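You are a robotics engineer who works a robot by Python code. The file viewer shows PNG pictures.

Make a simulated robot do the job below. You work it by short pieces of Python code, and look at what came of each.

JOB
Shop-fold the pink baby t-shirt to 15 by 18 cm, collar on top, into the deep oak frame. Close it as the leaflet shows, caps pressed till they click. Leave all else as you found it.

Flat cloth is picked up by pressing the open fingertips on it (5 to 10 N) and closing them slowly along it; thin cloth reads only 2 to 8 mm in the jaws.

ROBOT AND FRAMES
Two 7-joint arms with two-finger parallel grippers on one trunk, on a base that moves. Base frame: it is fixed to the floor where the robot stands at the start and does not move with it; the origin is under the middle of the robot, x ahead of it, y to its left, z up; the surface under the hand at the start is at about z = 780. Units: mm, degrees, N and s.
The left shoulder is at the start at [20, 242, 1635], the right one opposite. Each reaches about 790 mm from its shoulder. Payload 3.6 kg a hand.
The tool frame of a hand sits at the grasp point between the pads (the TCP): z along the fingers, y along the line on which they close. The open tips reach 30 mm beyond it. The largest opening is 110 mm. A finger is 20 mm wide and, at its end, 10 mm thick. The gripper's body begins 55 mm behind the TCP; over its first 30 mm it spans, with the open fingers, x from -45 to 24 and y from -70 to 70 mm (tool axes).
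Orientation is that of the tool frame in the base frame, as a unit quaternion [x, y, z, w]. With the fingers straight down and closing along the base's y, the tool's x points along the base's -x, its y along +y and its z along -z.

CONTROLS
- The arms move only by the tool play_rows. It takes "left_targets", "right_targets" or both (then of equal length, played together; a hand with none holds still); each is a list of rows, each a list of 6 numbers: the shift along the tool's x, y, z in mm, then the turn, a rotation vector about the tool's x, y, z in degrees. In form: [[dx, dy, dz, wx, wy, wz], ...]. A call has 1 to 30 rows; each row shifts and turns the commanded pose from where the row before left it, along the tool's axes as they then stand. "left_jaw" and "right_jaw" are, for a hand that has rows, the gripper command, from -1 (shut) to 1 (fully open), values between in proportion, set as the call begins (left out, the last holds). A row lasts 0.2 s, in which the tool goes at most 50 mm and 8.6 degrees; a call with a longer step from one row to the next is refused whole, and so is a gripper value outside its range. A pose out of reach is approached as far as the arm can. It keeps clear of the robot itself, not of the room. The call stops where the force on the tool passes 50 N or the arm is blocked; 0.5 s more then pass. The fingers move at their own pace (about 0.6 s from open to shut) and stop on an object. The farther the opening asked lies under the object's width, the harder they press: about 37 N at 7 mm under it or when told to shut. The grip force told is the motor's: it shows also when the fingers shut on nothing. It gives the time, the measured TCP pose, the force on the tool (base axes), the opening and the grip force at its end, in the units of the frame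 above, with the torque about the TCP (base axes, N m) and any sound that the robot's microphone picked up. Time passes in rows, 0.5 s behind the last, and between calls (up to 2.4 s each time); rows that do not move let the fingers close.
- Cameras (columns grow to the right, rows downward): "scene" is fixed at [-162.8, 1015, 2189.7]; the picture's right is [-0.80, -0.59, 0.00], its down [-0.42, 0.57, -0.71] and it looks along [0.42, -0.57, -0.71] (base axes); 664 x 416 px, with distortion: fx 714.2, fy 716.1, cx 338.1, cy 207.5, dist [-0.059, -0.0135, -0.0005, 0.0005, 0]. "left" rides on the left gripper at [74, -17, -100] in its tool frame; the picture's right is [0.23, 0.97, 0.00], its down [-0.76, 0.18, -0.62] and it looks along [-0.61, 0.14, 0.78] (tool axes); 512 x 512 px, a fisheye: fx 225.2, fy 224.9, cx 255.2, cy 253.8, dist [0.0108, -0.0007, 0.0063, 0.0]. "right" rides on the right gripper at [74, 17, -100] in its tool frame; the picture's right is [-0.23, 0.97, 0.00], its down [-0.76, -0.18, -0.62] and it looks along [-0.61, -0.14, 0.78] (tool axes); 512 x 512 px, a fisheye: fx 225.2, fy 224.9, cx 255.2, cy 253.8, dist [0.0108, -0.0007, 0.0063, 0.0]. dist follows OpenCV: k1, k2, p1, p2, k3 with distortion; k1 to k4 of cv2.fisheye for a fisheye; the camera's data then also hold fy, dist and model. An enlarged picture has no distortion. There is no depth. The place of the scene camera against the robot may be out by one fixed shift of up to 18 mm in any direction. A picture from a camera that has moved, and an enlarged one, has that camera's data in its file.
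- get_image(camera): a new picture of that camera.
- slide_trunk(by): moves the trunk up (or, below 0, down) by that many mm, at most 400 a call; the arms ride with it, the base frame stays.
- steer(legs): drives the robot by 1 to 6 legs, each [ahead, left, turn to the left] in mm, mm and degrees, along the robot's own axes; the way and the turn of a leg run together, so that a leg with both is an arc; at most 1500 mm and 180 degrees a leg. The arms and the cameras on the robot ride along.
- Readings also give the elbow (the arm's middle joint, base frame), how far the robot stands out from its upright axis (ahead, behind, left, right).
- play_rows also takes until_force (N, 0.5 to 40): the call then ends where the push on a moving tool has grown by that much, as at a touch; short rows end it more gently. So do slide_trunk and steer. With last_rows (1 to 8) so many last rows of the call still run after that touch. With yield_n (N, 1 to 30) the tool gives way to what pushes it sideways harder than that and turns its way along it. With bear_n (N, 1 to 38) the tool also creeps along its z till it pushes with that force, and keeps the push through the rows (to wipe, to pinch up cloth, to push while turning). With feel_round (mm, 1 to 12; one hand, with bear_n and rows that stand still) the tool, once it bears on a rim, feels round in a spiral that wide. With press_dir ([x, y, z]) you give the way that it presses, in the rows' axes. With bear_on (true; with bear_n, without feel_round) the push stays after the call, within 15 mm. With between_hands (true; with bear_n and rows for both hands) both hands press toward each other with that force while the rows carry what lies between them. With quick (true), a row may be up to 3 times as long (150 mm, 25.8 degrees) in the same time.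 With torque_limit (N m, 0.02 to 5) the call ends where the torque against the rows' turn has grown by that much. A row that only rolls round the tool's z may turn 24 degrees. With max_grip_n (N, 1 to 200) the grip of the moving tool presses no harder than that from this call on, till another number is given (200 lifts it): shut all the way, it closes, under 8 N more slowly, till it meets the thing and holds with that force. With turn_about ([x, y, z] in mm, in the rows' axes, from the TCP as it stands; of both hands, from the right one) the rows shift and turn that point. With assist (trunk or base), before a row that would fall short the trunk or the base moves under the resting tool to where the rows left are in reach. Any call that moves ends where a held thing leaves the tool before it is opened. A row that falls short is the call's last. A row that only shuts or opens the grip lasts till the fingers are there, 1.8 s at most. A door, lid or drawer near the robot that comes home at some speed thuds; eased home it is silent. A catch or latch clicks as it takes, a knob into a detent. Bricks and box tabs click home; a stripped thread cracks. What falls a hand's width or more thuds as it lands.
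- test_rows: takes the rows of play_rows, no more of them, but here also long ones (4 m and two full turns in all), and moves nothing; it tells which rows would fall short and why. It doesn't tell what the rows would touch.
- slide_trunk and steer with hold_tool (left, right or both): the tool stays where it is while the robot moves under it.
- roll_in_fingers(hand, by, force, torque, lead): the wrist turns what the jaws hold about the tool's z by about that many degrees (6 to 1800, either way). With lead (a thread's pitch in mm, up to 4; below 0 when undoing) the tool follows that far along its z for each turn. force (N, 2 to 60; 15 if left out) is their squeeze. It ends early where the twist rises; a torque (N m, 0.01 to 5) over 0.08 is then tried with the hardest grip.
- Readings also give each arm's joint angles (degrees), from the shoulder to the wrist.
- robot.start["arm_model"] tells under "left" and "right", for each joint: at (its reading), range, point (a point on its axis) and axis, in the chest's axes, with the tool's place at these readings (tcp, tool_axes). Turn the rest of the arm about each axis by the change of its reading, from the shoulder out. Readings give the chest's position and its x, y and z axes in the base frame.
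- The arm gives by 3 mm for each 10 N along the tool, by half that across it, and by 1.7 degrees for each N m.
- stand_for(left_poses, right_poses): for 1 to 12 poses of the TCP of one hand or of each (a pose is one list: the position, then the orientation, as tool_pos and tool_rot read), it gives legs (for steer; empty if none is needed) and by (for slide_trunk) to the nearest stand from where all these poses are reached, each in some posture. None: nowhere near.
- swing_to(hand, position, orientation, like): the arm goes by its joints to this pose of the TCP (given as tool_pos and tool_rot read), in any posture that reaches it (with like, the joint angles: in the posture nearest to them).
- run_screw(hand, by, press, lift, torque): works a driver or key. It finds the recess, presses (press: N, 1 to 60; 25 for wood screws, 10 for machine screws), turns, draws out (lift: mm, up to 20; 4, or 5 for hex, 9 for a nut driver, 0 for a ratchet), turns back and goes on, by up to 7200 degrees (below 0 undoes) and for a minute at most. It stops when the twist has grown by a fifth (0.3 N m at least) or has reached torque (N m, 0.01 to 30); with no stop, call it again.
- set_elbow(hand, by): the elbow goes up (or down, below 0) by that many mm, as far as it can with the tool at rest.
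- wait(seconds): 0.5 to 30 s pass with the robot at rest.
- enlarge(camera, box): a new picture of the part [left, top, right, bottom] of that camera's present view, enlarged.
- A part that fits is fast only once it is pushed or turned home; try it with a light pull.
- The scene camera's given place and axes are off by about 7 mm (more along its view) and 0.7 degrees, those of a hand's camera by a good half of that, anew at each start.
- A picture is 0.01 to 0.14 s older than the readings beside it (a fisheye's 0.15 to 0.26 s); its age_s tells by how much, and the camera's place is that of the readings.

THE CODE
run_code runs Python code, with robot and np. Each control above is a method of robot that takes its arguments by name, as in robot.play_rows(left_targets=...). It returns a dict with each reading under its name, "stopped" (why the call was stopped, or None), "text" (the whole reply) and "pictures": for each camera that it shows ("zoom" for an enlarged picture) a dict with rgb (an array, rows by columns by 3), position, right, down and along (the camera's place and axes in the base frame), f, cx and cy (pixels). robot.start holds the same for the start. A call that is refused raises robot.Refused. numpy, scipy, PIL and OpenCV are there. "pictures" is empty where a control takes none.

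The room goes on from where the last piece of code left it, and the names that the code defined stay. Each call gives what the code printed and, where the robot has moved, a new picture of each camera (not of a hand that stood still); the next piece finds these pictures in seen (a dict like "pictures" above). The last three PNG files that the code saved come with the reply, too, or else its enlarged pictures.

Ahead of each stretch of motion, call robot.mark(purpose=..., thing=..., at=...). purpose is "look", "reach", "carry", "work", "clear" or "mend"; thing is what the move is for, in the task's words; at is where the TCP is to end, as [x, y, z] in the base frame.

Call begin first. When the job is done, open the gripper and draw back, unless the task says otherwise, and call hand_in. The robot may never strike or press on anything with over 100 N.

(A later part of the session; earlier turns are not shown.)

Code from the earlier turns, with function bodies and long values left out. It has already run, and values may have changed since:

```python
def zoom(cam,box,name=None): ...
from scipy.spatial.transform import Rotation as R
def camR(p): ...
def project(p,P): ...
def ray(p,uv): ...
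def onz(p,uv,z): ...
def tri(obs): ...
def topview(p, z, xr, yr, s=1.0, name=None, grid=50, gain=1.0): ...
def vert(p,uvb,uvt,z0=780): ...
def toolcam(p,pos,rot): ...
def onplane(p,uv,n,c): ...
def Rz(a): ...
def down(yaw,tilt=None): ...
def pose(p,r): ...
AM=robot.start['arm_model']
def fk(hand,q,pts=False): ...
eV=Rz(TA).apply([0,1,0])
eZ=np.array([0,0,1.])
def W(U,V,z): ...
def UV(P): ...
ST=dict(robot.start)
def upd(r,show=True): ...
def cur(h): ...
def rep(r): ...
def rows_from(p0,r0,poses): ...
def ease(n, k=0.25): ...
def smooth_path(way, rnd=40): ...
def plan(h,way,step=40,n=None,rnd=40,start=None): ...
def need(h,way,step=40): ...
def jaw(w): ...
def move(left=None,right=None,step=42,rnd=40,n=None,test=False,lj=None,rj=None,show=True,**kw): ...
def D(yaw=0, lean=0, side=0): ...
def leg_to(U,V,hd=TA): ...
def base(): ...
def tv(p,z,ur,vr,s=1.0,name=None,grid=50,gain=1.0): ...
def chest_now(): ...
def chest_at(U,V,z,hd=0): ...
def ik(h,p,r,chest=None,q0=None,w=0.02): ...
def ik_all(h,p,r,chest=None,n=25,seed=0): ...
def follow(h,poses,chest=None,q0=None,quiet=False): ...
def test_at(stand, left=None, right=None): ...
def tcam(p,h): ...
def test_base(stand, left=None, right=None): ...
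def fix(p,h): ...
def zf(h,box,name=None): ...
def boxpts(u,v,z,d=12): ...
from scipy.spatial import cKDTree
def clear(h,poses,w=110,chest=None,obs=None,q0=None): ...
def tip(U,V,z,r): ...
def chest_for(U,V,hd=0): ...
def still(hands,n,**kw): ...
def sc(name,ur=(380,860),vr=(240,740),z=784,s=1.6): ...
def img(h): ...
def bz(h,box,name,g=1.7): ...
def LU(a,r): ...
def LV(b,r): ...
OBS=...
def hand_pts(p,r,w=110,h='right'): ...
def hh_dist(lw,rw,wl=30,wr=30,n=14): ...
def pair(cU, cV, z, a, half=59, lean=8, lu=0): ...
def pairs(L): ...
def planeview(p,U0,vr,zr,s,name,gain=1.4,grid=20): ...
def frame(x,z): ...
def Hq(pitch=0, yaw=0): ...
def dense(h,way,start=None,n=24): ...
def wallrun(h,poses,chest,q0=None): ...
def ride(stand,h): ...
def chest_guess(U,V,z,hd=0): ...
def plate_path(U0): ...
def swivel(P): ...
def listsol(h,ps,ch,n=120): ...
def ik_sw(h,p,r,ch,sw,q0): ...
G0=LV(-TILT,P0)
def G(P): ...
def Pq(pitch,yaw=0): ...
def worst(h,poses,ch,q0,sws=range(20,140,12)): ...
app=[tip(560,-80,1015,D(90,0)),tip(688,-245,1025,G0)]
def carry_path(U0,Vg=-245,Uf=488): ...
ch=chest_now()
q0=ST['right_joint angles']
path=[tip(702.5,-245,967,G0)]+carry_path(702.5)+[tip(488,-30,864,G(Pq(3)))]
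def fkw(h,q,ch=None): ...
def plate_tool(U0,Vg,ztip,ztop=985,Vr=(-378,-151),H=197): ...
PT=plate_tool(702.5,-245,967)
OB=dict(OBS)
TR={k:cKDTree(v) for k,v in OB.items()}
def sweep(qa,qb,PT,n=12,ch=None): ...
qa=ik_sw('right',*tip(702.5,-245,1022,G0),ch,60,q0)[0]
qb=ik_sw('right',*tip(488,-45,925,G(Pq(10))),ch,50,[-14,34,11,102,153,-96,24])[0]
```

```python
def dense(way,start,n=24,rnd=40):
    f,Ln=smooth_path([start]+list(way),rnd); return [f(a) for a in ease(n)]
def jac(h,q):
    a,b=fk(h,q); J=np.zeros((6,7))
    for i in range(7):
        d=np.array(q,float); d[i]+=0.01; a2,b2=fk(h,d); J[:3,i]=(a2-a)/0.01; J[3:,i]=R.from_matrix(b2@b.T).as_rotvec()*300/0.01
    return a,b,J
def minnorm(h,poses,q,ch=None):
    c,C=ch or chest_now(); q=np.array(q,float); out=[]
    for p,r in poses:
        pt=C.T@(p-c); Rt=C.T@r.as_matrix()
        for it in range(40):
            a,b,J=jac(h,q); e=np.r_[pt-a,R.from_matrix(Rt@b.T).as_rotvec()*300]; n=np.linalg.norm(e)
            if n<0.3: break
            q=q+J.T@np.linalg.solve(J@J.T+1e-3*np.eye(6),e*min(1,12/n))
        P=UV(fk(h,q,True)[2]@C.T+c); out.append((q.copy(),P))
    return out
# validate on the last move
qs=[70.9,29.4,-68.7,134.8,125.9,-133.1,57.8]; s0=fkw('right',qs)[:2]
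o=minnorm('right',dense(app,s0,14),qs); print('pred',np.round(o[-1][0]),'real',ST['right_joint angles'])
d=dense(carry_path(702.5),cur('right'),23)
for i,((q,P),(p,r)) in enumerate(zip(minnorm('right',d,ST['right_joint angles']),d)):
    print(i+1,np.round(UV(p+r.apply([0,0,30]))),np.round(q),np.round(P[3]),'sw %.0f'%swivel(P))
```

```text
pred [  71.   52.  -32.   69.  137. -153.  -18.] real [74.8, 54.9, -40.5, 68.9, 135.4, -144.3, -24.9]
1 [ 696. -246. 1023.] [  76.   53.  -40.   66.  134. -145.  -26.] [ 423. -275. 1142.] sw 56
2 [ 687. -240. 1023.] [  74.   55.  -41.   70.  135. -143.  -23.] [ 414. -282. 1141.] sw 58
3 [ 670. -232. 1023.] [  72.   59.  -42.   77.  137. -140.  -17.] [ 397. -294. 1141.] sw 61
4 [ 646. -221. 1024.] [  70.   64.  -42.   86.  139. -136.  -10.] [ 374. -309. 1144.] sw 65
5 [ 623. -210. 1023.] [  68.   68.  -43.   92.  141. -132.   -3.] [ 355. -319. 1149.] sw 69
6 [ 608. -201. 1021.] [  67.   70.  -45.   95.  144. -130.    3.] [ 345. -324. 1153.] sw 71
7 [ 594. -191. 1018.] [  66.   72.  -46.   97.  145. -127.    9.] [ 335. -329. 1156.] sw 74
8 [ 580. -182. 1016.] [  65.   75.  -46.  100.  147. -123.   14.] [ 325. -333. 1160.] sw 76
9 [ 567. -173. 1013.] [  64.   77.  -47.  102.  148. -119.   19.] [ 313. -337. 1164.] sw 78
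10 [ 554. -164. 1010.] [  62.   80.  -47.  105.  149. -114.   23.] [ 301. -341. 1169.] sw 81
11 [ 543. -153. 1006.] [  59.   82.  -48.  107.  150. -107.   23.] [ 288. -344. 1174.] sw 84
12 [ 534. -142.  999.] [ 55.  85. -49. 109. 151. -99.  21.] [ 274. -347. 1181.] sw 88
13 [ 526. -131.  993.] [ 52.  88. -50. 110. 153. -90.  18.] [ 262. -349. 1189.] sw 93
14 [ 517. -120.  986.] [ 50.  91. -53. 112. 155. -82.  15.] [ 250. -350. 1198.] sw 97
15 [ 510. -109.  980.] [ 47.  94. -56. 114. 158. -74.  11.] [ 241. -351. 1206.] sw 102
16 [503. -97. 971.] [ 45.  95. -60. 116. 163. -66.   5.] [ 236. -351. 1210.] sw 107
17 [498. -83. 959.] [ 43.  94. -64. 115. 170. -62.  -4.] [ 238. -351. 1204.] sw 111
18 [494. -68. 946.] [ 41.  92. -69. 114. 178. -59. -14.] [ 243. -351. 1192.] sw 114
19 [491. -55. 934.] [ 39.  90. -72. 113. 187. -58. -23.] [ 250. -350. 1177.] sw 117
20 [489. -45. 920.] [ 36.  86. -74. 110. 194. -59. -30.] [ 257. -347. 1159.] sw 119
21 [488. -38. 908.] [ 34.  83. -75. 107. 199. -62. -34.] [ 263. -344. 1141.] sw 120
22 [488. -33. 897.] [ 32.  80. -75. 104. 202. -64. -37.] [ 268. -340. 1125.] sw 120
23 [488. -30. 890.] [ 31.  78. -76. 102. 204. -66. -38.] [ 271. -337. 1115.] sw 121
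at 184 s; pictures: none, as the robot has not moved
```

```python
import time
def rod(a,t):
    c,s=np.cos(t),np.sin(t); K=np.array([[0,-a[2],a[1]],[a[2],0,-a[0]],[-a[1],a[0],0]]); return np.eye(3)+s*K+(1-c)*K@K
_M={h:(np.array([np.array(a)/np.linalg.norm(a) for a in AM[h]['axis']]),np.array(AM[h]['point'],float),np.array(AM[h]['at'],float),np.array(AM[h]['tcp'],float),np.array(AM[h]['tool_axes']).T) for h in('left','right')}
def fj(h,q):
    A,Pp,at,tcp,T=_M[h]; Rm=np.eye(3); t=np.zeros(3); P=np.zeros((7,3)); Z=np.zeros((7,3)); dq=np.radians(q-at)
    for i in range(7):
        P[i]=Rm@Pp[i]+t; Z[i]=Rm@A[i]; Ri=rod(A[i],dq[i]); t=Rm@(Pp[i]-Ri@Pp[i])+t; Rm=Rm@Ri
    a=Rm@tcp+t; J=np.vstack([np.cross(Z,a-P).T,Z.T*300])*np.pi/180
    return a,Rm@T,J,P
def minnorm(h,poses,q,ch=None,stp=25):
    c,C=ch or chest_now(); q=np.array(q,float); out=[]
    for p,r in poses:
        pt=C.T@(p-c); Rt=C.T@r.as_matrix()
        for it in range(30):
            a,b,J,P=fj(h,q); E=Rt@b.T; e=np.r_[pt-a,np.array([E[2,1]-E[1,2],E[0,2]-E[2,0],E[1,0]-E[0,1]])*150]; n=np.linalg.norm(e)
            if n<2: break
            q=q+J.T@np.linalg.solve(J@J.T+1e-2*np.eye(6),e*min(1,stp/n))
        out.append((q.copy(),UV(P@C.T+c)))
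    return out
st=tip(702.5,-245,1022,G0)
def show(way,q,start=st,n=22,PT=PT,ch=None,every=1):
    d=dense(way,start,n)
    for i,((q,P),(p,r)) in enumerate(zip(minnorm('right',d,q,ch),d)):
        if i%every and i<n-1: continue
        M=UV(p+r.apply(PT)); H=hand_pts(p,r,5)
        print(i+1,np.round(UV(p+r.apply([0,0,30]))),np.round(q),np.round(P[3]),'sw %.0f'%swivel(P),' '.join('%s %.0f/%.0f'%(k[:3],t.query(M)[0].min(),t.query(H)[0].min()) for k,t in TR.items() if k!='rack'),'zmin %.0f'%M[:,2].min())
q57=ik_sw('right',*st,ch,57,q0)[0]
end=[tip(488,-45,925,G(Pq(12,2))),tip(488,-30,890,G(Pq(3)))]
for name,way in dict(
  yawfirst=[tip(600,-220,1030,G(Pq(90,60))),tip(500,-160,1070,G(Pq(85,0))),tip(488,-80,1000,G(Pq(40,0)))]+end,
  pitchfirst=[tip(600,-245,1030,G(Pq(75,90))),tip(500,-200,1030,G(Pq(40,75))),tip(488,-100,990,G(Pq(20,35)))]+end,
  overyaw=[tip(600,-220,1030,G(Pq(90,60))),tip(500,-180,1050,G(Pq(75,0))),tip(488,-100,1000,G(Pq(40,-20)))]+end,
  neg=[tip(600,-245,1030,G(Pq(70,100))),tip(520,-220,1000,G(Pq(20,90))),tip(488,-100,960,G(Pq(5,40)))]+end).items():
    print(name); t=time.time(); show(way,q57,every=3); print(time.time()-t)
```

```text
yawfirst
1 [ 695. -243. 1023.] [  76.   54.  -43.   68.  133. -141.  -25.] [ 419. -279. 1145.] sw 59 lea 50/117 sta 32/184 wal 23/21 box 159/265 gla 62/64 pin 176/279 zmin 844
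4 [ 635. -228. 1027.] [  68.   69.  -43.   92.  135. -128.   -6.] [ 350. -322. 1152.] sw 69 lea 40/129 sta 23/177 wal 44/40 box 134/242 gla 94/118 pin 151/254 zmin 848
7 [ 570. -202. 1042.] [  64.   85.  -43.  114.  133. -112.   24.] [ 279. -347. 1189.] sw 80 lea 34/151 sta 18/188 wal 107/98 box 117/228 gla 121/184 pin 134/239 zmin 862
10 [ 523. -173. 1061.] [  65.   93.  -42.  129.  133. -107.   59.] [ 241. -350. 1215.] sw 84 lea 41/179 sta 30/214 wal 193/149 box 117/224 gla 147/238 pin 132/242 zmin 881
13 [ 496. -132. 1045.] [ 66. 102. -51. 135. 133. -82.  59.] [ 198. -347. 1238.] sw 92 lea 43/186 sta 44/207 wal 260/164 box 48/189 gla 174/261 pin 62/218 zmin 877
16 [ 489.  -82. 1000.] [ 68. 104. -77. 131. 149. -54.  20.] [ 187. -347. 1229.] sw 104 lea 60/166 sta 50/174 wal 302/172 box 4/123 gla 187/247 pin 40/164 zmin 882
19 [488. -48. 932.] [  66.   90. -102.  114.  191.  -56.  -28.] [ 250. -350. 1177.] sw 119 lea 68/126 sta 57/125 wal 329/188 box 1/43 gla 199/238 pin 36/110 zmin 886
22 [488. -30. 890.] [  57.   78. -106.  103.  212.  -67.  -44.] [ 292. -337. 1131.] sw 128 lea 53/113 sta 51/114 wal 350/205 box 1/6 gla 206/242 pin 11/97 zmin 881
0.0630640983581543
pitchfirst
1 [ 691. -245. 1023.] [  78.   54.  -45.   66.  136. -144.  -25.] [ 422. -277. 1149.] sw 59 lea 52/118 sta 34/185 wal 20/18 box 153/266 gla 70/67 pin 170/280 zmin 844
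4 [ 610. -243. 1029.] [  84.   65.  -62.   77.  161. -153.   -9.] [ 381. -309. 1174.] sw 74 lea 73/136 sta 67/187 wal 22/19 box 126/255 gla 156/130 pin 142/268 zmin 855
7 [ 539. -218. 1029.] [  99.   68.  -91.   80.  190. -161.   13.] [ 368. -317. 1202.] sw 90 lea 132/143 sta 151/188 wal 47/30 box 84/233 gla 206/149 pin 144/248 zmin 882
10 [ 497. -180. 1022.] [  99.   71. -101.   84.  200. -153.   21.] [ 355. -324. 1196.] sw 98 lea 141/141 sta 174/180 wal 89/47 box 36/199 gla 226/149 pin 70/226 zmin 914
13 [ 490. -127. 1001.] [  87.   77.  -96.   91.  190. -122.   12.] [ 323. -335. 1177.] sw 101 lea 114/126 sta 144/146 wal 164/83 box 39/147 gla 211/159 pin 47/181 zmin 921
16 [488. -81. 968.] [ 77.  84. -99. 101. 186. -89.  -3.] [ 282. -345. 1172.] sw 109 lea 87/120 sta 106/125 wal 248/139 box 29/93 gla 202/192 pin 43/138 zmin 914
19 [489. -46. 923.] [  67.   87. -105.  110.  195.  -60.  -31.] [ 263. -348. 1168.] sw 121 lea 64/118 sta 59/117 wal 328/189 box 1/35 gla 199/236 pin 31/105 zmin 885
22 [488. -30. 890.] [  59.   78. -107.  102.  213.  -67.  -45.] [ 294. -337. 1132.] sw 128 lea 53/113 sta 51/114 wal 350/205 box 1/6 gla 206/242 pin 11/97 zmin 881
0.05189704895019531
overyaw
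1 [ 694. -243. 1023.] [  76.   54.  -43.   68.  133. -141.  -25.] [ 418. -280. 1145.] sw 59 lea 50/117 sta 32/184 wal 23/21 box 159/264 gla 62/64 pin 176/279 zmin 844
4 [ 634. -228. 1027.] [  68.   69.  -43.   92.  135. -127.   -5.] [ 348. -323. 1153.] sw 69 lea 40/129 sta 23/177 wal 45/41 box 133/241 gla 94/120 pin 150/253 zmin 848
7 [ 569. -207. 1036.] [  62.   86.  -43.  112.  135. -109.   20.] [ 273. -348. 1191.] sw 81 lea 31/154 sta 16/186 wal 101/86 box 113/229 gla 123/183 pin 129/240 zmin 854
10 [ 521. -188. 1046.] [ 60. 100. -45. 124. 135. -92.  42.] [ 213. -349. 1235.] sw 91 lea 37/181 sta 28/207 wal 177/117 box 108/224 gla 149/234 pin 123/243 zmin 868
13 [ 495. -147. 1029.] [ 64. 111. -60. 134. 134. -63.  45.] [ 160. -338. 1260.] sw 101 lea 29/183 sta 30/198 wal 230/135 box 20/185 gla 168/260 pin 48/218 zmin 869
16 [488. -91. 988.] [ 74. 111. -92. 136. 146. -35.  17.] [ 148. -340. 1231.] sw 109 lea 21/164 sta 14/169 wal 266/162 box 2/116 gla 183/268 pin 21/164 zmin 882
19 [488. -49. 930.] [  86.   90. -123.  114.  192.  -55.  -30.] [ 248. -350. 1178.] sw 120 lea 64/128 sta 52/127 wal 331/186 box 3/43 gla 197/241 pin 36/110 zmin 885
22 [488. -30. 890.] [  74.   76. -126.  103.  219.  -68.  -49.] [ 310. -335. 1143.] sw 134 lea 53/113 sta 51/114 wal 350/205 box 1/6 gla 206/242 pin 11/97 zmin 881
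0.045196533203125
neg
1 [ 692. -245. 1023.] [  78.   53.  -45.   65.  136. -145.  -26.] [ 425. -275. 1150.] sw 59 lea 52/117 sta 35/185 wal 20/19 box 152/266 gla 67/66 pin 170/280 zmin 843
4 [ 615. -245. 1028.] [  90.   61.  -71.   72.  167. -160.  -12.] [ 401. -298. 1185.] sw 78 lea 92/128 sta 86/185 wal 14/21 box 136/254 gla 132/118 pin 154/267 zmin 857
7 [ 557. -233. 1013.] [ 111.   53. -122.   64.  202. -170.   -2.] [ 433. -271. 1230.] sw 112 lea 130/117 sta 156/176 wal 24/34 box 125/233 gla 182/103 pin 159/246 zmin 885
10 [ 517. -210.  997.] [ 112.   30. -176.   55.  248. -175.  -11.] [ 497. -190. 1238.] sw 168 lea 135/104 sta 153/130 wal 54/44 box 99/202 gla 222/91 pin 111/214 zmin 938
13 [ 498. -143.  975.] [ 112.   39. -174.   67.  244. -147.  -17.] [ 472. -230. 1229.] sw 164 lea 106/94 sta 122/101 wal 132/66 box 59/139 gla 213/114 pin 63/173 zmin 939
16 [488. -86. 952.] [ 116.   46. -181.   88.  241. -112.  -36.] [ 443. -261. 1240.] sw 166 lea 81/98 sta 90/96 wal 229/123 box 46/82 gla 207/174 pin 52/132 zmin 930
19 [488. -49. 925.] [ 123.   52. -189.  109.  247.  -81.  -63.] [ 409. -287. 1252.] sw 166 lea 65/116 sta 64/115 wal 321/188 box 4/38 gla 200/233 pin 30/107 zmin 889
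22 [488. -30. 890.] [ 103.   56. -173.  103.  253.  -86.  -65.] [ 407. -293. 1185.] sw 164 lea 53/113 sta 51/114 wal 350/205 box 1/6 gla 206/242 pin 11/97 zmin 881
0.036548614501953125
at 184 s; pictures: none, as the robot has not moved
```

```python
OB['box']=np.array([[u,v,z] for u in np.linspace(334.5,602,28) for v in np.linspace(-23,218,25) for z in(860,)]); TR={k:cKDTree(v) for k,v in OB.items()}
best=[]
for Ua,Va,za,pa,ya in [(620,-225,1040,90,85),(590,-215,1040,88,75),(580,-190,1030,80,60),(560,-180,1040,75,50),(570,-200,1020,85,70)]:
    A=tip(Ua,Va,za,G(Pq(pa,ya))); qa,Pa=minnorm('right',dense([A],st,10),q57)[-1]
    for Ub,Vb,zb,pb,yb,sw in [(488,-60,1000,15,0,35),(488,-60,960,10,0,35),(488,-80,1000,20,0,40),(488,-60,1000,10,0,45),(488,-90,980,15,5,45),(480,-70,1020,10,0,40)]:
        B=tip(Ub,Vb,zb,G(Pq(pb,yb))); qb,e,Pb=ik_sw('right',*B,ch,sw,[-14,34,11,102,153,-96,24])
        m={k:1e9 for k in TR}; ev=0; zl=1e9
        for a in np.linspace(0,1,15):
            q=qa*(1-a)+qb*a; p,r,P=fkw('right',q); M=np.vstack([UV(p+r.apply(PT)),hand_pts(p,r,5)])
            for k,t in TR.items(): m[k]=min(m[k],t.query(M)[0].min())
            ev=min(ev,P[3][1]); zl=min(zl,p[2])
        print((Ua,Va,za,pa,ya),(Ub,Vb,zb,pb,yb,sw),'e%.0f'%e,'q5 %.0f'%qb[4],' '.join('%s %.0f'%(k[:3],v) for k,v in m.items() if k in('leaflet','stand','box','pins','wall')),'elb %.0f sag %.0f'%(ev,min(A[0][2],B[0][2])-zl))
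```

```text
(620, -225, 1040, 90, 85) (488, -60, 1000, 15, 0, 35) e0 q5 153 lea 5 sta 5 wal 38 box 3 pin 11 elb -323 sag 0
(620, -225, 1040, 90, 85) (488, -60, 960, 10, 0, 35) e0 q5 153 lea 6 sta 7 wal 38 box 2 pin 11 elb -323 sag 0
(620, -225, 1040, 90, 85) (488, -80, 1000, 20, 0, 40) e0 q5 153 lea 4 sta 5 wal 38 box 4 pin 2 elb -323 sag 0
(620, -225, 1040, 90, 85) (488, -60, 1000, 10, 0, 45) e0 q5 154 lea 7 sta 7 wal 38 box 3 pin 9 elb -323 sag 0
(620, -225, 1040, 90, 85) (488, -90, 980, 15, 5, 45) e0 q5 159 lea 6 sta 7 wal 38 box 2 pin 7 elb -323 sag 0
(620, -225, 1040, 90, 85) (480, -70, 1020, 10, 0, 40) e0 q5 158 lea 4 sta 5 wal 38 box 2 pin 8 elb -323 sag 0
(590, -215, 1040, 88, 75) (488, -60, 1000, 15, 0, 35) e0 q5 153 lea 20 sta 22 wal 50 box 3 pin 8 elb -336 sag 0
(590, -215, 1040, 88, 75) (488, -60, 960, 10, 0, 35) e0 q5 153 lea 21 sta 23 wal 50 box 2 pin 8 elb -336 sag 0
(590, -215, 1040, 88, 75) (488, -80, 1000, 20, 0, 40) e0 q5 153 lea 20 sta 22 wal 50 box 3 pin 7 elb -336 sag 0
(590, -215, 1040, 88, 75) (488, -60, 1000, 10, 0, 45) e0 q5 154 lea 23 sta 24 wal 50 box 1 pin 7 elb -336 sag 0
(590, -215, 1040, 88, 75) (488, -90, 980, 15, 5, 45) e0 q5 159 lea 23 sta 24 wal 50 box 2 pin 7 elb -336 sag 0
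(590, -215, 1040, 88, 75) (480, -70, 1020, 10, 0, 40) e0 q5 158 lea 22 sta 23 wal 50 box 3 pin 4 elb -336 sag 0
(580, -190, 1030, 80, 60) (488, -60, 1000, 15, 0, 35) e0 q5 153 lea 27 sta 29 wal 76 box 2 pin 10 elb -335 sag 0
(580, -190, 1030, 80, 60) (488, -60, 960, 10, 0, 35) e0 q5 153 lea 27 sta 28 wal 76 box 2 pin 10 elb -335 sag 0
(580, -190, 1030, 80, 60) (488, -80, 1000, 20, 0, 40) e0 q5 153 lea 27 sta 29 wal 76 box 3 pin 6 elb -335 sag 0
(580, -190, 1030, 80, 60) (488, -60, 1000, 10, 0, 45) e0 q5 154 lea 27 sta 29 wal 76 box 2 pin 9 elb -335 sag 0
(580, -190, 1030, 80, 60) (488, -90, 980, 15, 5, 45) e0 q5 159 lea 27 sta 29 wal 76 box 3 pin 10 elb -335 sag 0
(580, -190, 1030, 80, 60) (480, -70, 1020, 10, 0, 40) e0 q5 158 lea 27 sta 29 wal 76 box 3 pin 6 elb -335 sag 0
(560, -180, 1040, 75, 50) (488, -60, 1000, 15, 0, 35) e0 q5 153 lea 43 sta 44 wal 88 box 3 pin 6 elb -340 sag 0
(560, -180, 1040, 75, 50) (488, -60, 960, 10, 0, 35) e0 q5 153 lea 43 sta 44 wal 88 box 3 pin 4 elb -340 sag 0
(560, -180, 1040, 75, 50) (488, -80, 1000, 20, 0, 40) e0 q5 153 lea 43 sta 44 wal 88 box 5 pin 8 elb -340 sag 0
(560, -180, 1040, 75, 50) (488, -60, 1000, 10, 0, 45) e0 q5 154 lea 43 sta 45 wal 88 box 3 pin 8 elb -340 sag 0
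(560, -180, 1040, 75, 50) (488, -90, 980, 15, 5, 45) e0 q5 159 lea 43 sta 45 wal 88 box 5 pin 12 elb -340 sag 0
(560, -180, 1040, 75, 50) (480, -70, 1020, 10, 0, 40) e0 q5 158 lea 43 sta 45 wal 88 box 6 pin 10 elb -340 sag 0
(570, -200, 1020, 85, 70) (488, -60, 1000, 15, 0, 35) e0 q5 153 lea 39 sta 39 wal 65 box 3 pin 10 elb -340 sag 0
(570, -200, 1020, 85, 70) (488, -60, 960, 10, 0, 35) e0 q5 153 lea 39 sta 40 wal 65 box 2 pin 10 elb -340 sag 0
(570, -200, 1020, 85, 70) (488, -80, 1000, 20, 0, 40) e0 q5 153 lea 38 sta 38 wal 65 box 3 pin 8 elb -340 sag 0
(570, -200, 1020, 85, 70) (488, -60, 1000, 10, 0, 45) e0 q5 154 lea 40 sta 41 wal 65 box 2 pin 14 elb -340 sag 0
(570, -200, 1020, 85, 70) (488, -90, 980, 15, 5, 45) e0 q5 159 lea 40 sta 41 wal 65 box 2 pin 5 elb -340 sag 0
(570, -200, 1020, 85, 70) (480, -70, 1020, 10, 0, 40) e0 q5 158 lea 40 sta 41 wal 65 box 2 pin 14 elb -340 sag 0
at 184 s; pictures: none, as the robot has not moved
```

```python
def run_split(ch,way,start,q,n=24,k=None,sw=None):
    d=dense(way,start,n); o=minnorm('right',d[:k] if k else d,q,ch)
    if k:
        q2,e,P=ik_sw('right',*d[k-1],ch,sw,o[-1][0]); 
        if e>3: return None
        o+=[(q2,P)]+minnorm('right',d[k:],q2,ch)
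    Q=np.array([x[0] for x in o]); return 'q5max %.0f q6min %.0f elbV %.0f swEnd %.0f elbz %.0f'%(Q[:,4].max(),Q[:,5].min(),min(x[1][3][1] for x in o),swivel(o[-1][1]),min(x[1][3][2] for x in o)),np.round(UV(d[(k or n)-1][0]))
way=carry_path(702.5)[1:]+[tip(488,-30,864,G(Pq(3)))]
c,C=chest_now()
for dz in(0,100,200):
  for dV in (0,30):
    ch2=(c+dz*eZ+dV*eV,C); qq=ik_sw('right',*st,ch2,57,q0)[0]; print('dz',dz,'dV',dV,np.round(qq),run_split(ch2,way,st,qq))
    for k in(8,10,12):
        for sw in(35,42,50): print('     k',k,'sw',sw,run_split(ch2,way,st,qq,24,k,sw))
```

```text
dz 0 dV 0 [  77.   52.  -43.   64.  132. -142.  -28.] ('q5max 205 q6min -142 elbV -351 swEnd 122 elbz 1099', array([482., -59., 866.]))
     k 8 sw 35 None
     k 8 sw 42 None
     k 8 sw 50 ('q5max 171 q6min -171 elbV -334 swEnd 11 elbz 888', array([ 581., -191., 1043.]))
     k 10 sw 35 None
     k 10 sw 42 None
     k 10 sw 50 ('q5max 168 q6min -162 elbV -341 swEnd 12 elbz 888', array([ 556., -176., 1037.]))
     k 12 sw 35 None
     k 12 sw 42 ('q5max 174 q6min -167 elbV -347 swEnd 5 elbz 886', array([ 536., -159., 1024.]))
     k 12 sw 50 ('q5max 160 q6min -147 elbV -347 swEnd 19 elbz 893', array([ 536., -159., 1024.]))
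dz 0 dV 30 [  80.   52.  -44.   57.  130. -142.  -35.] ('q5max 209 q6min -141 elbV -321 swEnd 126 elbz 1108', array([482., -59., 866.]))
     k 8 sw 35 None
     k 8 sw 42 None
     k 8 sw 50 ('q5max 179 q6min -180 elbV -307 swEnd 11 elbz 889', array([ 581., -191., 1043.]))
     k 10 sw 35 None
     k 10 sw 42 None
     k 10 sw 50 ('q5max 174 q6min -170 elbV -314 swEnd 13 elbz 890', array([ 556., -176., 1037.]))
     k 12 sw 35 None
     k 12 sw 42 ('q5max 187 q6min -180 elbV -318 swEnd 8 elbz 888', array([ 536., -159., 1024.]))
     k 12 sw 50 ('q5max 164 q6min -152 elbV -318 swEnd 21 elbz 896', array([ 536., -159., 1024.]))
dz 100 dV 0 [  63.   50.  -36.   63.  115. -126.  -43.] ('q5max 184 q6min -126 elbV -346 swEnd 99 elbz 1090', array([482., -59., 866.]))
     k 8 sw 35 None
     k 8 sw 42 ('q5max 147 q6min -164 elbV -328 swEnd 14 elbz 989', array([ 581., -191., 1043.]))
     k 8 sw 50 ('q5max 147 q6min -147 elbV -328 swEnd 33 elbz 1001', array([ 581., -191., 1043.]))
     k 10 sw 35 None
     k 10 sw 42 ('q5max 149 q6min -162 elbV -335 swEnd 9 elbz 988', array([ 556., -176., 1037.]))
     k 10 sw 50 ('q5max 146 q6min -145 elbV -335 swEnd 27 elbz 996', array([ 556., -176., 1037.]))
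     k 12 sw 35 ('q5max 158 q6min -169 elbV -341 swEnd 0 elbz 986', array([ 536., -159., 1024.]))
     k 12 sw 42 ('q5max 147 q6min -150 elbV -341 swEnd 15 elbz 990', array([ 536., -159., 1024.]))
     k 12 sw 50 ('q5max 146 q6min -136 elbV -341 swEnd 29 elbz 998', array([ 536., -159., 1024.]))
dz 100 dV 30 [  66.   50.  -37.   56.  114. -126.  -50.] ('q5max 192 q6min -125 elbV -318 swEnd 107 elbz 1101', array([482., -59., 866.]))
     k 8 sw 35 None
     k 8 sw 42 ('q5max 152 q6min -167 elbV -301 swEnd 19 elbz 994', array([ 581., -191., 1043.]))
     k 8 sw 50 ('q5max 152 q6min -149 elbV -301 swEnd 38 elbz 1008', array([ 581., -191., 1043.]))
     k 10 sw 35 None
     k 10 sw 42 ('q5max 155 q6min -167 elbV -309 swEnd 12 elbz 991', array([ 556., -176., 1037.]))
     k 10 sw 50 ('q5max 151 q6min -148 elbV -309 swEnd 31 elbz 1002', array([ 556., -176., 1037.]))
     k 12 sw 35 ('q5max 171 q6min -181 elbV -314 swEnd 5 elbz 989', array([ 536., -159., 1024.]))
     k 12 sw 42 ('q5max 152 q6min -155 elbV -314 swEnd 18 elbz 994', array([ 536., -159., 1024.]))
     k 12 sw 50 ('q5max 151 q6min -140 elbV -314 swEnd 32 elbz 1003', array([ 536., -159., 1024.]))
dz 200 dV 0 [  56.   44.  -35.   53.  101. -110.  -60.] ('q5max 175 q6min -119 elbV -318 swEnd 73 elbz 1125', array([482., -59., 866.]))
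     k 8 sw 35 ('q5max 138 q6min -147 elbV -308 swEnd 21 elbz 1099', array([ 581., -191., 1043.]))
     k 8 sw 42 ('q5max 142 q6min -138 elbV -308 swEnd 29 elbz 1103', array([ 581., -191., 1043.]))
     k 8 sw 50 ('q5max 148 q6min -129 elbV -308 swEnd 38 elbz 1109', array([ 581., -191., 1043.]))
     k 10 sw 35 ('q5max 135 q6min -148 elbV -316 swEnd 14 elbz 1095', array([ 556., -176., 1037.]))
     k 10 sw 42 ('q5max 140 q6min -138 elbV -316 swEnd 24 elbz 1100', array([ 556., -176., 1037.]))
     k 10 sw 50 ('q5max 145 q6min -128 elbV -316 swEnd 34 elbz 1106', array([ 556., -176., 1037.]))
     k 12 sw 35 ('q5max 135 q6min -143 elbV -318 swEnd 14 elbz 1095', array([ 536., -159., 1024.]))
     k 12 sw 42 ('q5max 139 q6min -133 elbV -318 swEnd 24 elbz 1100', array([ 536., -159., 1024.]))
     k 12 sw 50 ('q5max 145 q6min -127 elbV -318 swEnd 33 elbz 1106', array([ 536., -159., 1024.]))
dz 200 dV 30 [  59.   44.  -35.   45.  100. -109.  -67.] ('q5max 212 q6min -135 elbV -293 swEnd 112 elbz 1132', array([482., -59., 866.]))
     k 8 sw 35 ('q5max 141 q6min -148 elbV -283 swEnd -35 elbz 1107', array([ 581., -191., 1043.]))
     k 8 sw 42 ('q5max 146 q6min -156 elbV -283 swEnd 154 elbz 1111', array([ 581., -191., 1043.]))
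     k 8 sw 50 ('q5max 152 q6min -141 elbV -283 swEnd -174 elbz 1117', array([ 581., -191., 1043.]))
     k 10 sw 35 ('q5max 138 q6min -150 elbV -290 swEnd -40 elbz 1102', array([ 556., -176., 1037.]))
     k 10 sw 42 ('q5max 142 q6min -140 elbV -290 swEnd -34 elbz 1108', array([ 556., -176., 1037.]))
     k 10 sw 50 ('q5max 148 q6min -139 elbV -290 swEnd 163 elbz 1113', array([ 556., -176., 1037.]))
     k 12 sw 35 ('q5max 138 q6min -146 elbV -293 swEnd 152 elbz 1101', array([ 536., -159., 1024.]))
     k 12 sw 42 ('q5max 141 q6min -158 elbV -293 swEnd 151 elbz 1107', array([ 536., -159., 1024.]))
     k 12 sw 50 ('q5max 147 q6min -134 elbV -293 swEnd 162 elbz 1113', array([ 536., -159., 1024.]))
at 184 s; pictures: none, as the robot has not moved
```

```python
r=move(right=[tip(701,-245,1003,G0),tip(702,-245,967,G0)],step=25,rnd=15)
pB=img('right')
z1=bz('right',[180,130,320,270],'a.png',2.0)
ps=bz('scene',[360,70,430,140],'s.png',1.6)
print(ST['right_joint angles'])
```

```text
t 186.0 stopped: None
  left UVz [471.32 291.21 989.6 ] z [-0.01 -0.11 -0.99] x [ 0.    0.99 -0.11] F [0.3, -0.1, -0.2] w 18.7 g 0.1
  right UVz [ 702.12 -250.2   996.8 ] z [ 0.    0.21 -0.98] x [-0.01 -0.98 -0.21] F [-0.1, -0.3, -0.4] w 30.5 g 0.0
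  > right joints allow a turn about the tool's z of: [220.0, -150.0]
[67.4, 50.1, -35.0, 64.6, 122.0, -136.0, -34.7]
at 186 s; pictures: scene, right, a.png, s.png
```

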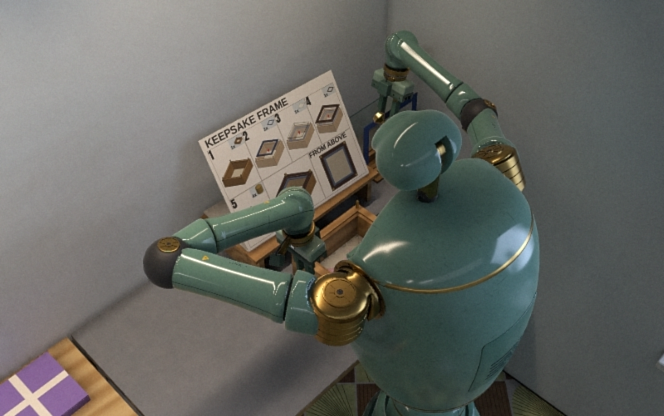

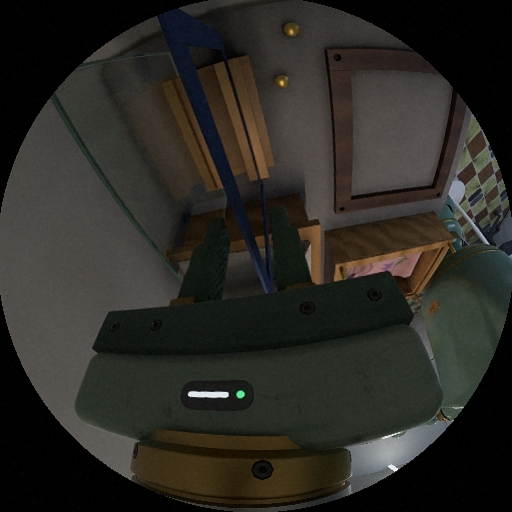

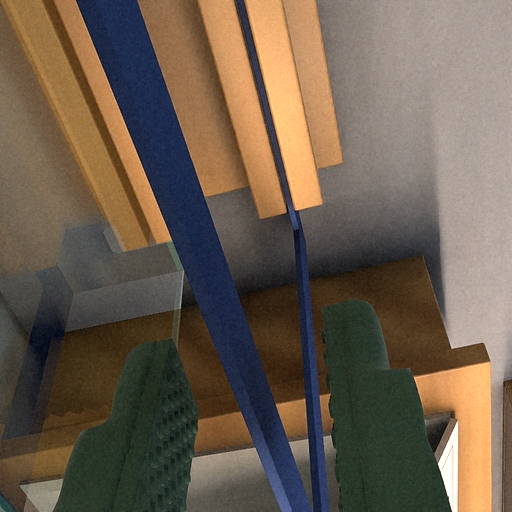

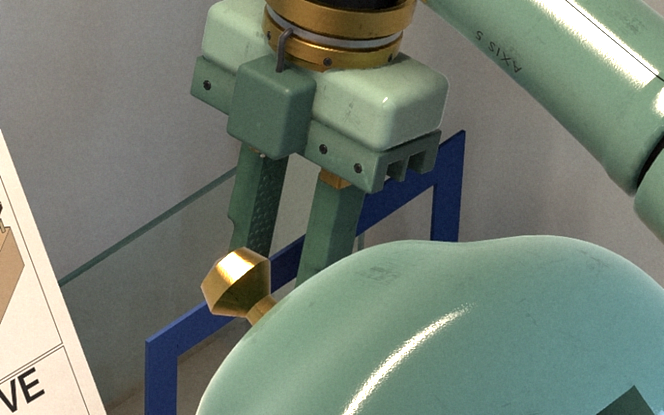

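```python
for zt in(976,980,984,988): print(zt,[np.round(UV(onz(z1,uv,zt)),1)[:2] for uv in[(76,0),(181,260),(283,512)]],'near edge',np.round(UV(onz(z1,(95,0),zt)),1)[:2])
za=bz('right',[140,0,250,110],'a.png',2.5)
zg=bz('right',[30,40,200,210],'b.png',2.5)
```

```text
976 [array([ 707.3, -317.6]), array([ 707.2, -277.5]), array([ 706.9, -200.9])] near edge [ 705. -317.]
980 [array([ 706.3, -318.6]), array([ 706.1, -280.1]), array([ 705.8, -206.5])] near edge [ 704.  -318.1]
984 [array([ 705.2, -319.7]), array([ 705.1, -282.7]), array([ 704.8, -212. ])] near edge [ 703.1 -319.2]
988 [array([ 704.1, -320.7]), array([ 704. , -285.3]), array([ 703.8, -217.6])] near edge [ 702.1 -320.2]
at 186 s; pictures: a.png, b.png
```

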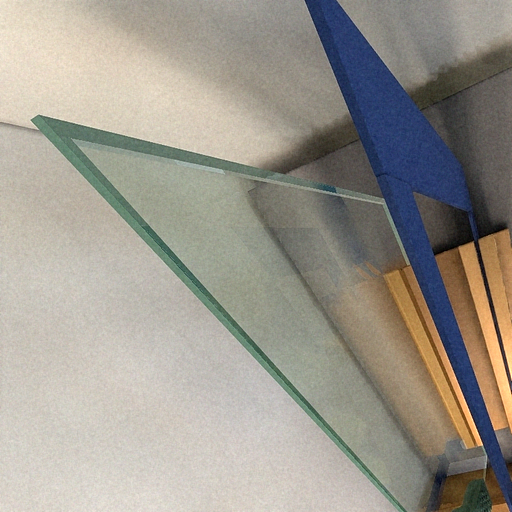

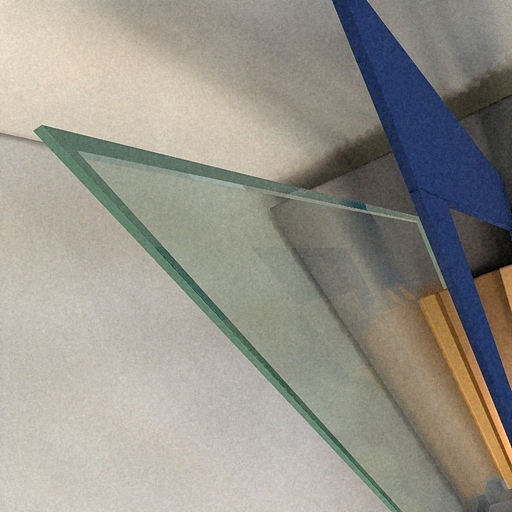

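```python
for zt in(980,984,988,992): print(zt,UV(onz(zg,(39,128),zt)))
robot.mark(purpose='carry',thing='blue mat',at=[float(x) for x in tip(488,-30,864,G(Pq(3)))[0]])
r=move(right=[tip(703,-245,967,G0)],n=4,rj=0,max_grip_n=25)
r=move(right=[tip(703,-245,1024,G0)],n=6)
pC=img('right'); z1=bz('right',[140,0,330,190],'a.png',2.2); ps=bz('scene',[350,50,440,150],'s.png',1.6)
```

```text
980 [ 768.46 -380.21  980.  ]
984 [ 764.9  -378.78  984.  ]
988 [ 761.33 -377.35  988.  ]
992 [ 757.77 -375.92  992.  ]
t 187.1 stopped: None
  left UVz [471.11 291.29 989.7 ] z [-0.   -0.1  -0.99] x [ 0.    0.99 -0.1 ] F [0.3, -0.1, -0.2] w 18.7 g 0.1
  right UVz [ 703.4  -250.75  996.3 ] z [-0.    0.21 -0.98] x [ 0.   -0.98 -0.21] F [-0.9, 0.5, 1.5] w 2.2 g 16.3
  > right joints allow a turn about the tool's z of: [220.0, -150.0]
t 189.0 stopped: None
  left UVz [471.22 291.2  989.6 ] z [-0.01 -0.11 -0.99] x [ 0.    0.99 -0.11] F [0.3, -0.1, -0.3] w 18.7 g 0.0
  right UVz [ 702.54 -251.96 1053.1 ] z [ 0.    0.21 -0.98] x [-0.   -0.98 -0.21] F [0.1, -0.2, -0.8] w 1.7 g 23.1
  > right joints allow a turn about the tool's z of: [220.0, -150.0]
at 189 s; pictures: scene, right, a.png, s.png
```

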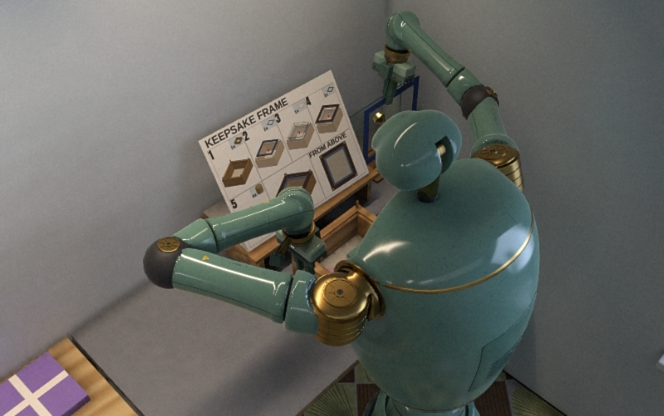

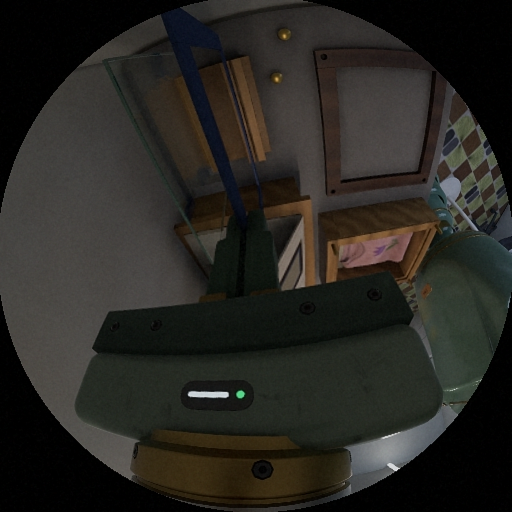

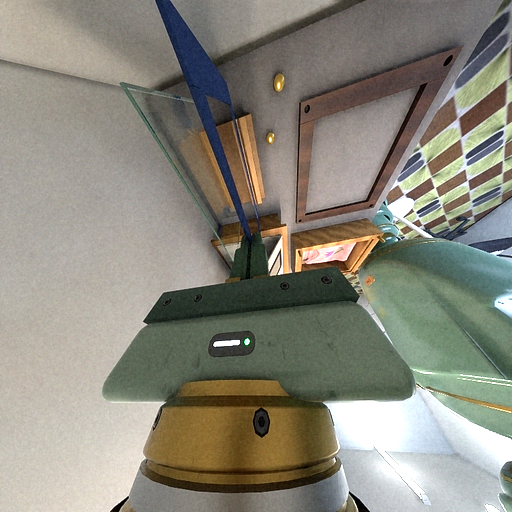

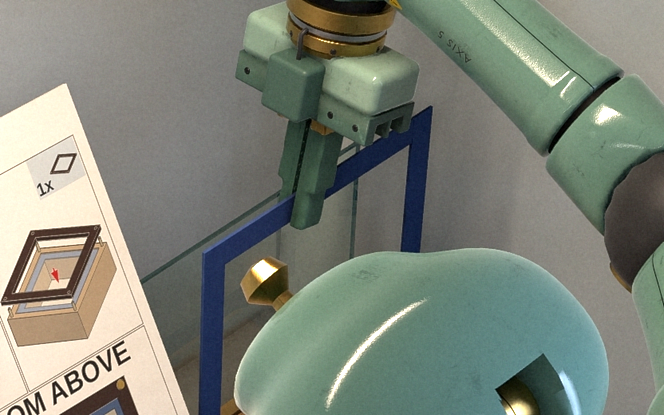

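```python
PT=plate_tool(703,-245,967,983,(-379,-152),198)
w1=[tip(635,-228,1028,G(Pq(88,82))),tip(560,-175,1020,G(Pq(70,48)))]
show(w1,ST['right_joint angles'],cur('right'),10)
move(right=w1,test=True)
```

```text
1 [ 691. -243. 1024.] [  76.   54.  -42.   68.  135. -143.  -24.] [ 417. -280. 1144.] sw 58 lea 50/117 sta 32/185 wal 23/21 box 155/278 gla 67/68 pin 172/278 zmin 845
2 [ 666. -236. 1026.] [  73.   60.  -43.   77.  138. -140.  -18.] [ 394. -297. 1145.] sw 62 lea 43/118 sta 26/182 wal 29/26 box 137/268 gla 88/91 pin 154/267 zmin 847
3 [ 640. -228. 1027.] [  71.   65.  -44.   86.  141. -137.  -12.] [ 370. -312. 1149.] sw 66 lea 33/121 sta 17/178 wal 39/35 box 120/258 gla 109/115 pin 136/255 zmin 848
4 [ 622. -219. 1026.] [  70.   68.  -45.   90.  144. -135.   -5.] [ 357. -319. 1153.] sw 69 lea 21/124 sta 6/174 wal 50/42 box 103/250 gla 122/131 pin 120/246 zmin 846
5 [ 609. -210. 1025.] [  70.   70.  -47.   92.  146. -133.    1.] [ 349. -323. 1157.] sw 71 lea 14/124 sta 13/169 wal 62/49 box 89/243 gla 128/142 pin 105/237 zmin 845
6 [ 597. -202. 1024.] [  70.   72.  -48.   95.  147. -130.    6.] [ 340. -327. 1160.] sw 73 lea 18/125 sta 21/165 wal 74/57 box 76/236 gla 133/150 pin 92/229 zmin 845
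7 [ 585. -193. 1023.] [  69.   74.  -49.   97.  149. -128.   12.] [ 331. -331. 1163.] sw 75 lea 27/126 sta 29/162 wal 88/66 box 65/229 gla 139/153 pin 80/222 zmin 846
8 [ 573. -185. 1021.] [  68.   76.  -50.  100.  150. -124.   16.] [ 322. -334. 1166.] sw 77 lea 36/128 sta 37/160 wal 103/75 box 54/223 gla 143/159 pin 69/216 zmin 848
9 [ 564. -178. 1020.] [  68.   77.  -50.  102.  150. -122.   20.] [ 315. -337. 1168.] sw 78 lea 42/130 sta 43/159 wal 114/83 box 46/218 gla 147/163 pin 61/212 zmin 851
10 [ 560. -175. 1020.] [  67.   78.  -50.  103.  151. -121.   21.] [ 311. -338. 1170.] sw 79 lea 45/131 sta 46/159 wal 120/87 box 42/216 gla 148/166 pin 59/210 zmin 852
9 rows: every row is in reach
at 189 s; pictures: scene
```

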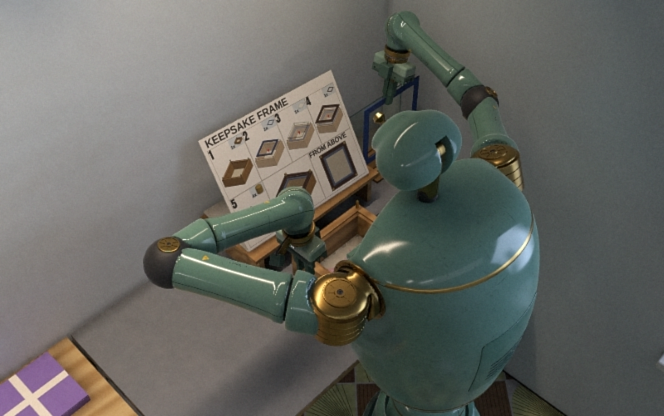

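```python
w1=[tip(615,-240,1030,G(Pq(86,86))),tip(550,-178,1022,G(Pq(68,48)))]
show(w1,ST['right_joint angles'],cur('right'),10)
r=move(right=w1,rnd=30)
print(ST['right_joint angles'],UV(np.array(ST['right_elbow'])),swivel(ik('right',*cur('right'))[2]),UV(np.array(ST['chest position'])))
```

```text
1 [ 689. -245. 1025.] [  76.   55.  -42.   68.  136. -144.  -24.] [ 417. -281. 1145.] sw 59 lea 52/119 sta 34/187 wal 20/19 box 154/280 gla 71/70 pin 171/280 zmin 846
2 [ 659. -243. 1027.] [  74.   61.  -44.   77.  141. -143.  -19.] [ 391. -299. 1148.] sw 63 lea 48/125 sta 32/187 wal 22/20 box 137/273 gla 99/97 pin 154/272 zmin 848
3 [ 626. -239. 1029.] [  72.   67.  -45.   85.  145. -140.  -15.] [ 364. -316. 1154.] sw 68 lea 44/135 sta 30/186 wal 27/24 box 123/268 gla 131/129 pin 138/265 zmin 850
4 [ 605. -231. 1029.] [  71.   70.  -47.   90.  148. -138.   -8.] [ 347. -324. 1159.] sw 71 lea 41/140 sta 34/182 wal 37/29 box 110/261 gla 144/147 pin 124/257 zmin 849
5 [ 594. -221. 1027.] [  71.   72.  -48.   92.  150. -135.   -2.] [ 340. -328. 1162.] sw 73 lea 38/139 sta 37/177 wal 49/37 box 95/252 gla 147/155 pin 110/247 zmin 848
6 [ 583. -210. 1026.] [  70.   74.  -49.   94.  151. -132.    4.] [ 332. -331. 1165.] sw 75 lea 40/139 sta 43/173 wal 63/45 box 81/244 gla 150/157 pin 96/238 zmin 848
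7 [ 572. -200. 1025.] [  70.   75.  -50.   97.  152. -129.   10.] [ 323. -334. 1168.] sw 76 lea 46/139 sta 49/169 wal 79/56 box 68/236 gla 152/160 pin 84/230 zmin 849
8 [ 562. -189. 1023.] [  69.   77.  -51.  100.  153. -125.   15.] [ 314. -337. 1171.] sw 78 lea 53/139 sta 54/167 wal 96/67 box 55/228 gla 155/165 pin 72/223 zmin 852
9 [ 554. -182. 1022.] [  68.   79.  -51.  102.  153. -122.   19.] [ 307. -339. 1173.] sw 80 lea 57/140 sta 58/165 wal 110/77 box 45/222 gla 156/170 pin 65/218 zmin 855
10 [ 550. -178. 1022.] [  68.   80.  -52.  103.  153. -121.   21.] [ 304. -340. 1175.] sw 80 lea 59/141 sta 60/165 wal 117/81 box 40/220 gla 157/172 pin 62/215 zmin 856
t 191.4 stopped: None
  left UVz [471.32 291.21 989.5 ] z [-0.01 -0.11 -0.99] x [ 0.    0.99 -0.11] F [0.4, 0.0, -0.3] w 18.7 g 0.1
  right UVz [ 554.37 -189.05 1049.4 ] z [-0.13  0.4  -0.91] x [-0.71 -0.68 -0.19] F [-0.1, -0.5, -0.5] w 1.7 g 22.6
  > right joints allow a turn about the tool's z of: [150.0, -220.0]
[69.4, 79.8, -53.3, 102.9, 153.1, -120.5, 20.4] [ 303.76 -340.52 1177.  ] 80.62403592081355 [ 206.58  204.   1200.9 ]
at 191 s; pictures: scene, right
```

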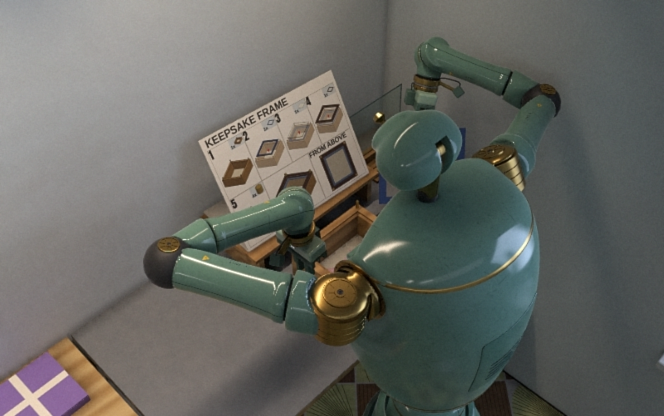

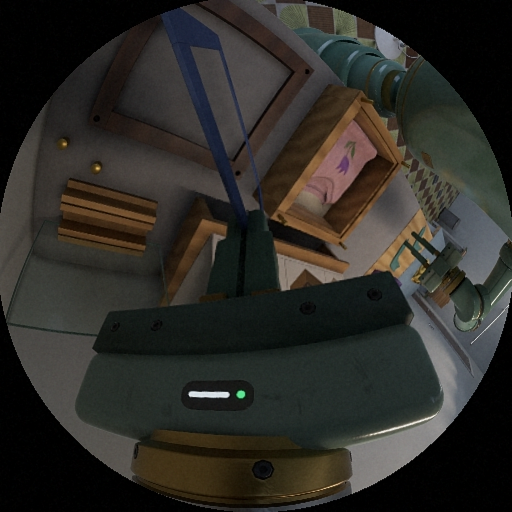

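```python
w2=[tip(503,-110,990,G(Pq(36,12))),tip(488,-50,935,G(Pq(12,2))),tip(488,-32,895,G(Pq(3)))]
ch=chest_now(); qn=ST['right_joint angles']
for sw in (52,55,58,60,62,64,66,70):
    q,e,P=ik_sw('right',*cur('right'),ch,sw,qn)
    o=minnorm('right',dense(w2+[tip(488,-30,864,G(Pq(3)))],cur('right'),18),q); Q=np.array([x[0] for x in o])
    print(sw,'dz %.0f'%(P[3][2]-1177),'q5max %.0f q6min %.0f elbV %.0f swEnd %.0f'%(Q[:,4].max(),Q[:,5].min(),min(x[1][3][1] for x in o),swivel(o[-1][1])),np.round(o[-1][0]),np.round(o[-1][1][3]))
show(w2,ik_sw('right',*cur('right'),ch,58,qn)[0],cur('right'),14)
```

```text
52 dz -98 q5max 182 q6min -174 elbV -306 swEnd 5 [   3.    0.   41.   97.  167. -165.   77.] [222. -57. 886.]
55 dz -89 q5max 170 q6min -160 elbV -312 swEnd 16 [  -2.    6.   33.   97.  154. -142.   56.] [199. -88. 890.]
58 dz -80 q5max 165 q6min -153 elbV -318 swEnd 25 [  -5.   12.   27.   97.  150. -129.   46.] [ 184. -116.  898.]
60 dz -73 q5max 162 q6min -149 elbV -321 swEnd 30 [  -7.   16.   24.   97.  149. -122.   41.] [ 176. -134.  904.]
62 dz -67 q5max 161 q6min -145 elbV -325 swEnd 36 [  -9.   20.   20.   97.  149. -116.   36.] [ 170. -152.  912.]
64 dz -60 q5max 159 q6min -141 elbV -330 swEnd 42 [ -10.   24.   17.   97.  150. -109.   31.] [ 166. -171.  922.]
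66 dz -53 q5max 158 q6min -138 elbV -336 swEnd 49 [ -12.   29.   13.   97.  151. -103.   25.] [ 163. -193.  934.]
70 dz -39 q5max 195 q6min -132 elbV -350 swEnd 111 [ 10.  71. -50.  97. 193. -68. -30.] [ 250. -325. 1076.]
1 [ 548. -174. 1021.] [  38.   65.   -8.  103.  165. -152.   50.] [ 321. -317. 1094.] sw 58 lea 60/140 sta 61/163 wal 123/84 box 34/216 gla 157/173 pin 57/212 zmin 855
2 [ 544. -168. 1018.] [  34.   64.   -5.  104.  164. -150.   51.] [ 315. -317. 1087.] sw 57 lea 63/140 sta 63/161 wal 133/87 box 22/211 gla 157/174 pin 48/207 zmin 854
3 [ 537. -159. 1013.] [  29.   63.    0.  105.  163. -146.   53.] [ 305. -315. 1075.] sw 56 lea 66/139 sta 65/157 wal 149/94 box 6/203 gla 158/178 pin 38/200 zmin 854
4 [ 529. -148. 1008.] [  22.   61.    6.  106.  162. -142.   55.] [ 292. -311. 1061.] sw 54 lea 69/140 sta 67/155 wal 168/102 box 7/193 gla 159/184 pin 31/192 zmin 856
5 [ 522. -138. 1003.] [  16.   58.   12.  108.  161. -138.   57.] [ 278. -306. 1044.] sw 52 lea 71/141 sta 68/153 wal 188/112 box 9/183 gla 161/191 pin 29/184 zmin 861
6 [ 515. -128.  999.] [  11.   55.   17.  110.  159. -135.   59.] [ 263. -297. 1027.] sw 50 lea 73/143 sta 68/153 wal 208/123 box 11/172 gla 163/196 pin 31/176 zmin 867
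7 [ 509. -118.  994.] [   6.   51.   22.  112.  158. -132.   62.] [ 248. -286. 1009.] sw 48 lea 73/145 sta 68/153 wal 228/133 box 16/161 gla 166/203 pin 16/169 zmin 876
8 [ 503. -106.  985.] [   2.   46.   25.  114.  155. -129.   64.] [ 232. -270.  988.] sw 45 lea 72/146 sta 65/152 wal 250/144 box 22/146 gla 170/211 pin 9/159 zmin 882
9 [498. -91. 973.] [  -1.   39.   27.  114.  154. -127.   63.] [ 218. -244.  963.] sw 41 lea 73/144 sta 65/148 wal 271/157 box 26/125 gla 177/217 pin 28/144 zmin 886
10 [494. -74. 957.] [  -3.   32.   28.  114.  153. -126.   61.] [ 204. -214.  940.] sw 37 lea 73/139 sta 63/140 wal 293/167 box 30/101 gla 185/225 pin 37/128 zmin 890
11 [490. -58. 941.] [  -5.   25.   29.  112.  151. -125.   59.] [ 190. -181.  922.] sw 33 lea 70/129 sta 60/127 wal 315/179 box 34/77 gla 193/233 pin 40/115 zmin 893
12 [488. -44. 921.] [  -6.   19.   29.  109.  151. -125.   55.] [ 182. -152.  910.] sw 30 lea 64/118 sta 56/117 wal 333/190 box 33/53 gla 199/238 pin 31/104 zmin 892
13 [488. -36. 904.] [  -6.   15.   28.  105.  151. -126.   52.] [ 180. -134.  904.] sw 27 lea 57/114 sta 53/114 wal 343/199 box 29/34 gla 203/241 pin 21/99 zmin 888
14 [488. -32. 895.] [  -6.   14.   28.  103.  152. -126.   50.] [ 180. -125.  901.] sw 26 lea 54/114 sta 51/115 wal 348/203 box 26/24 gla 205/242 pin 13/98 zmin 886
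at 191 s; pictures: none, as the robot has not moved
```

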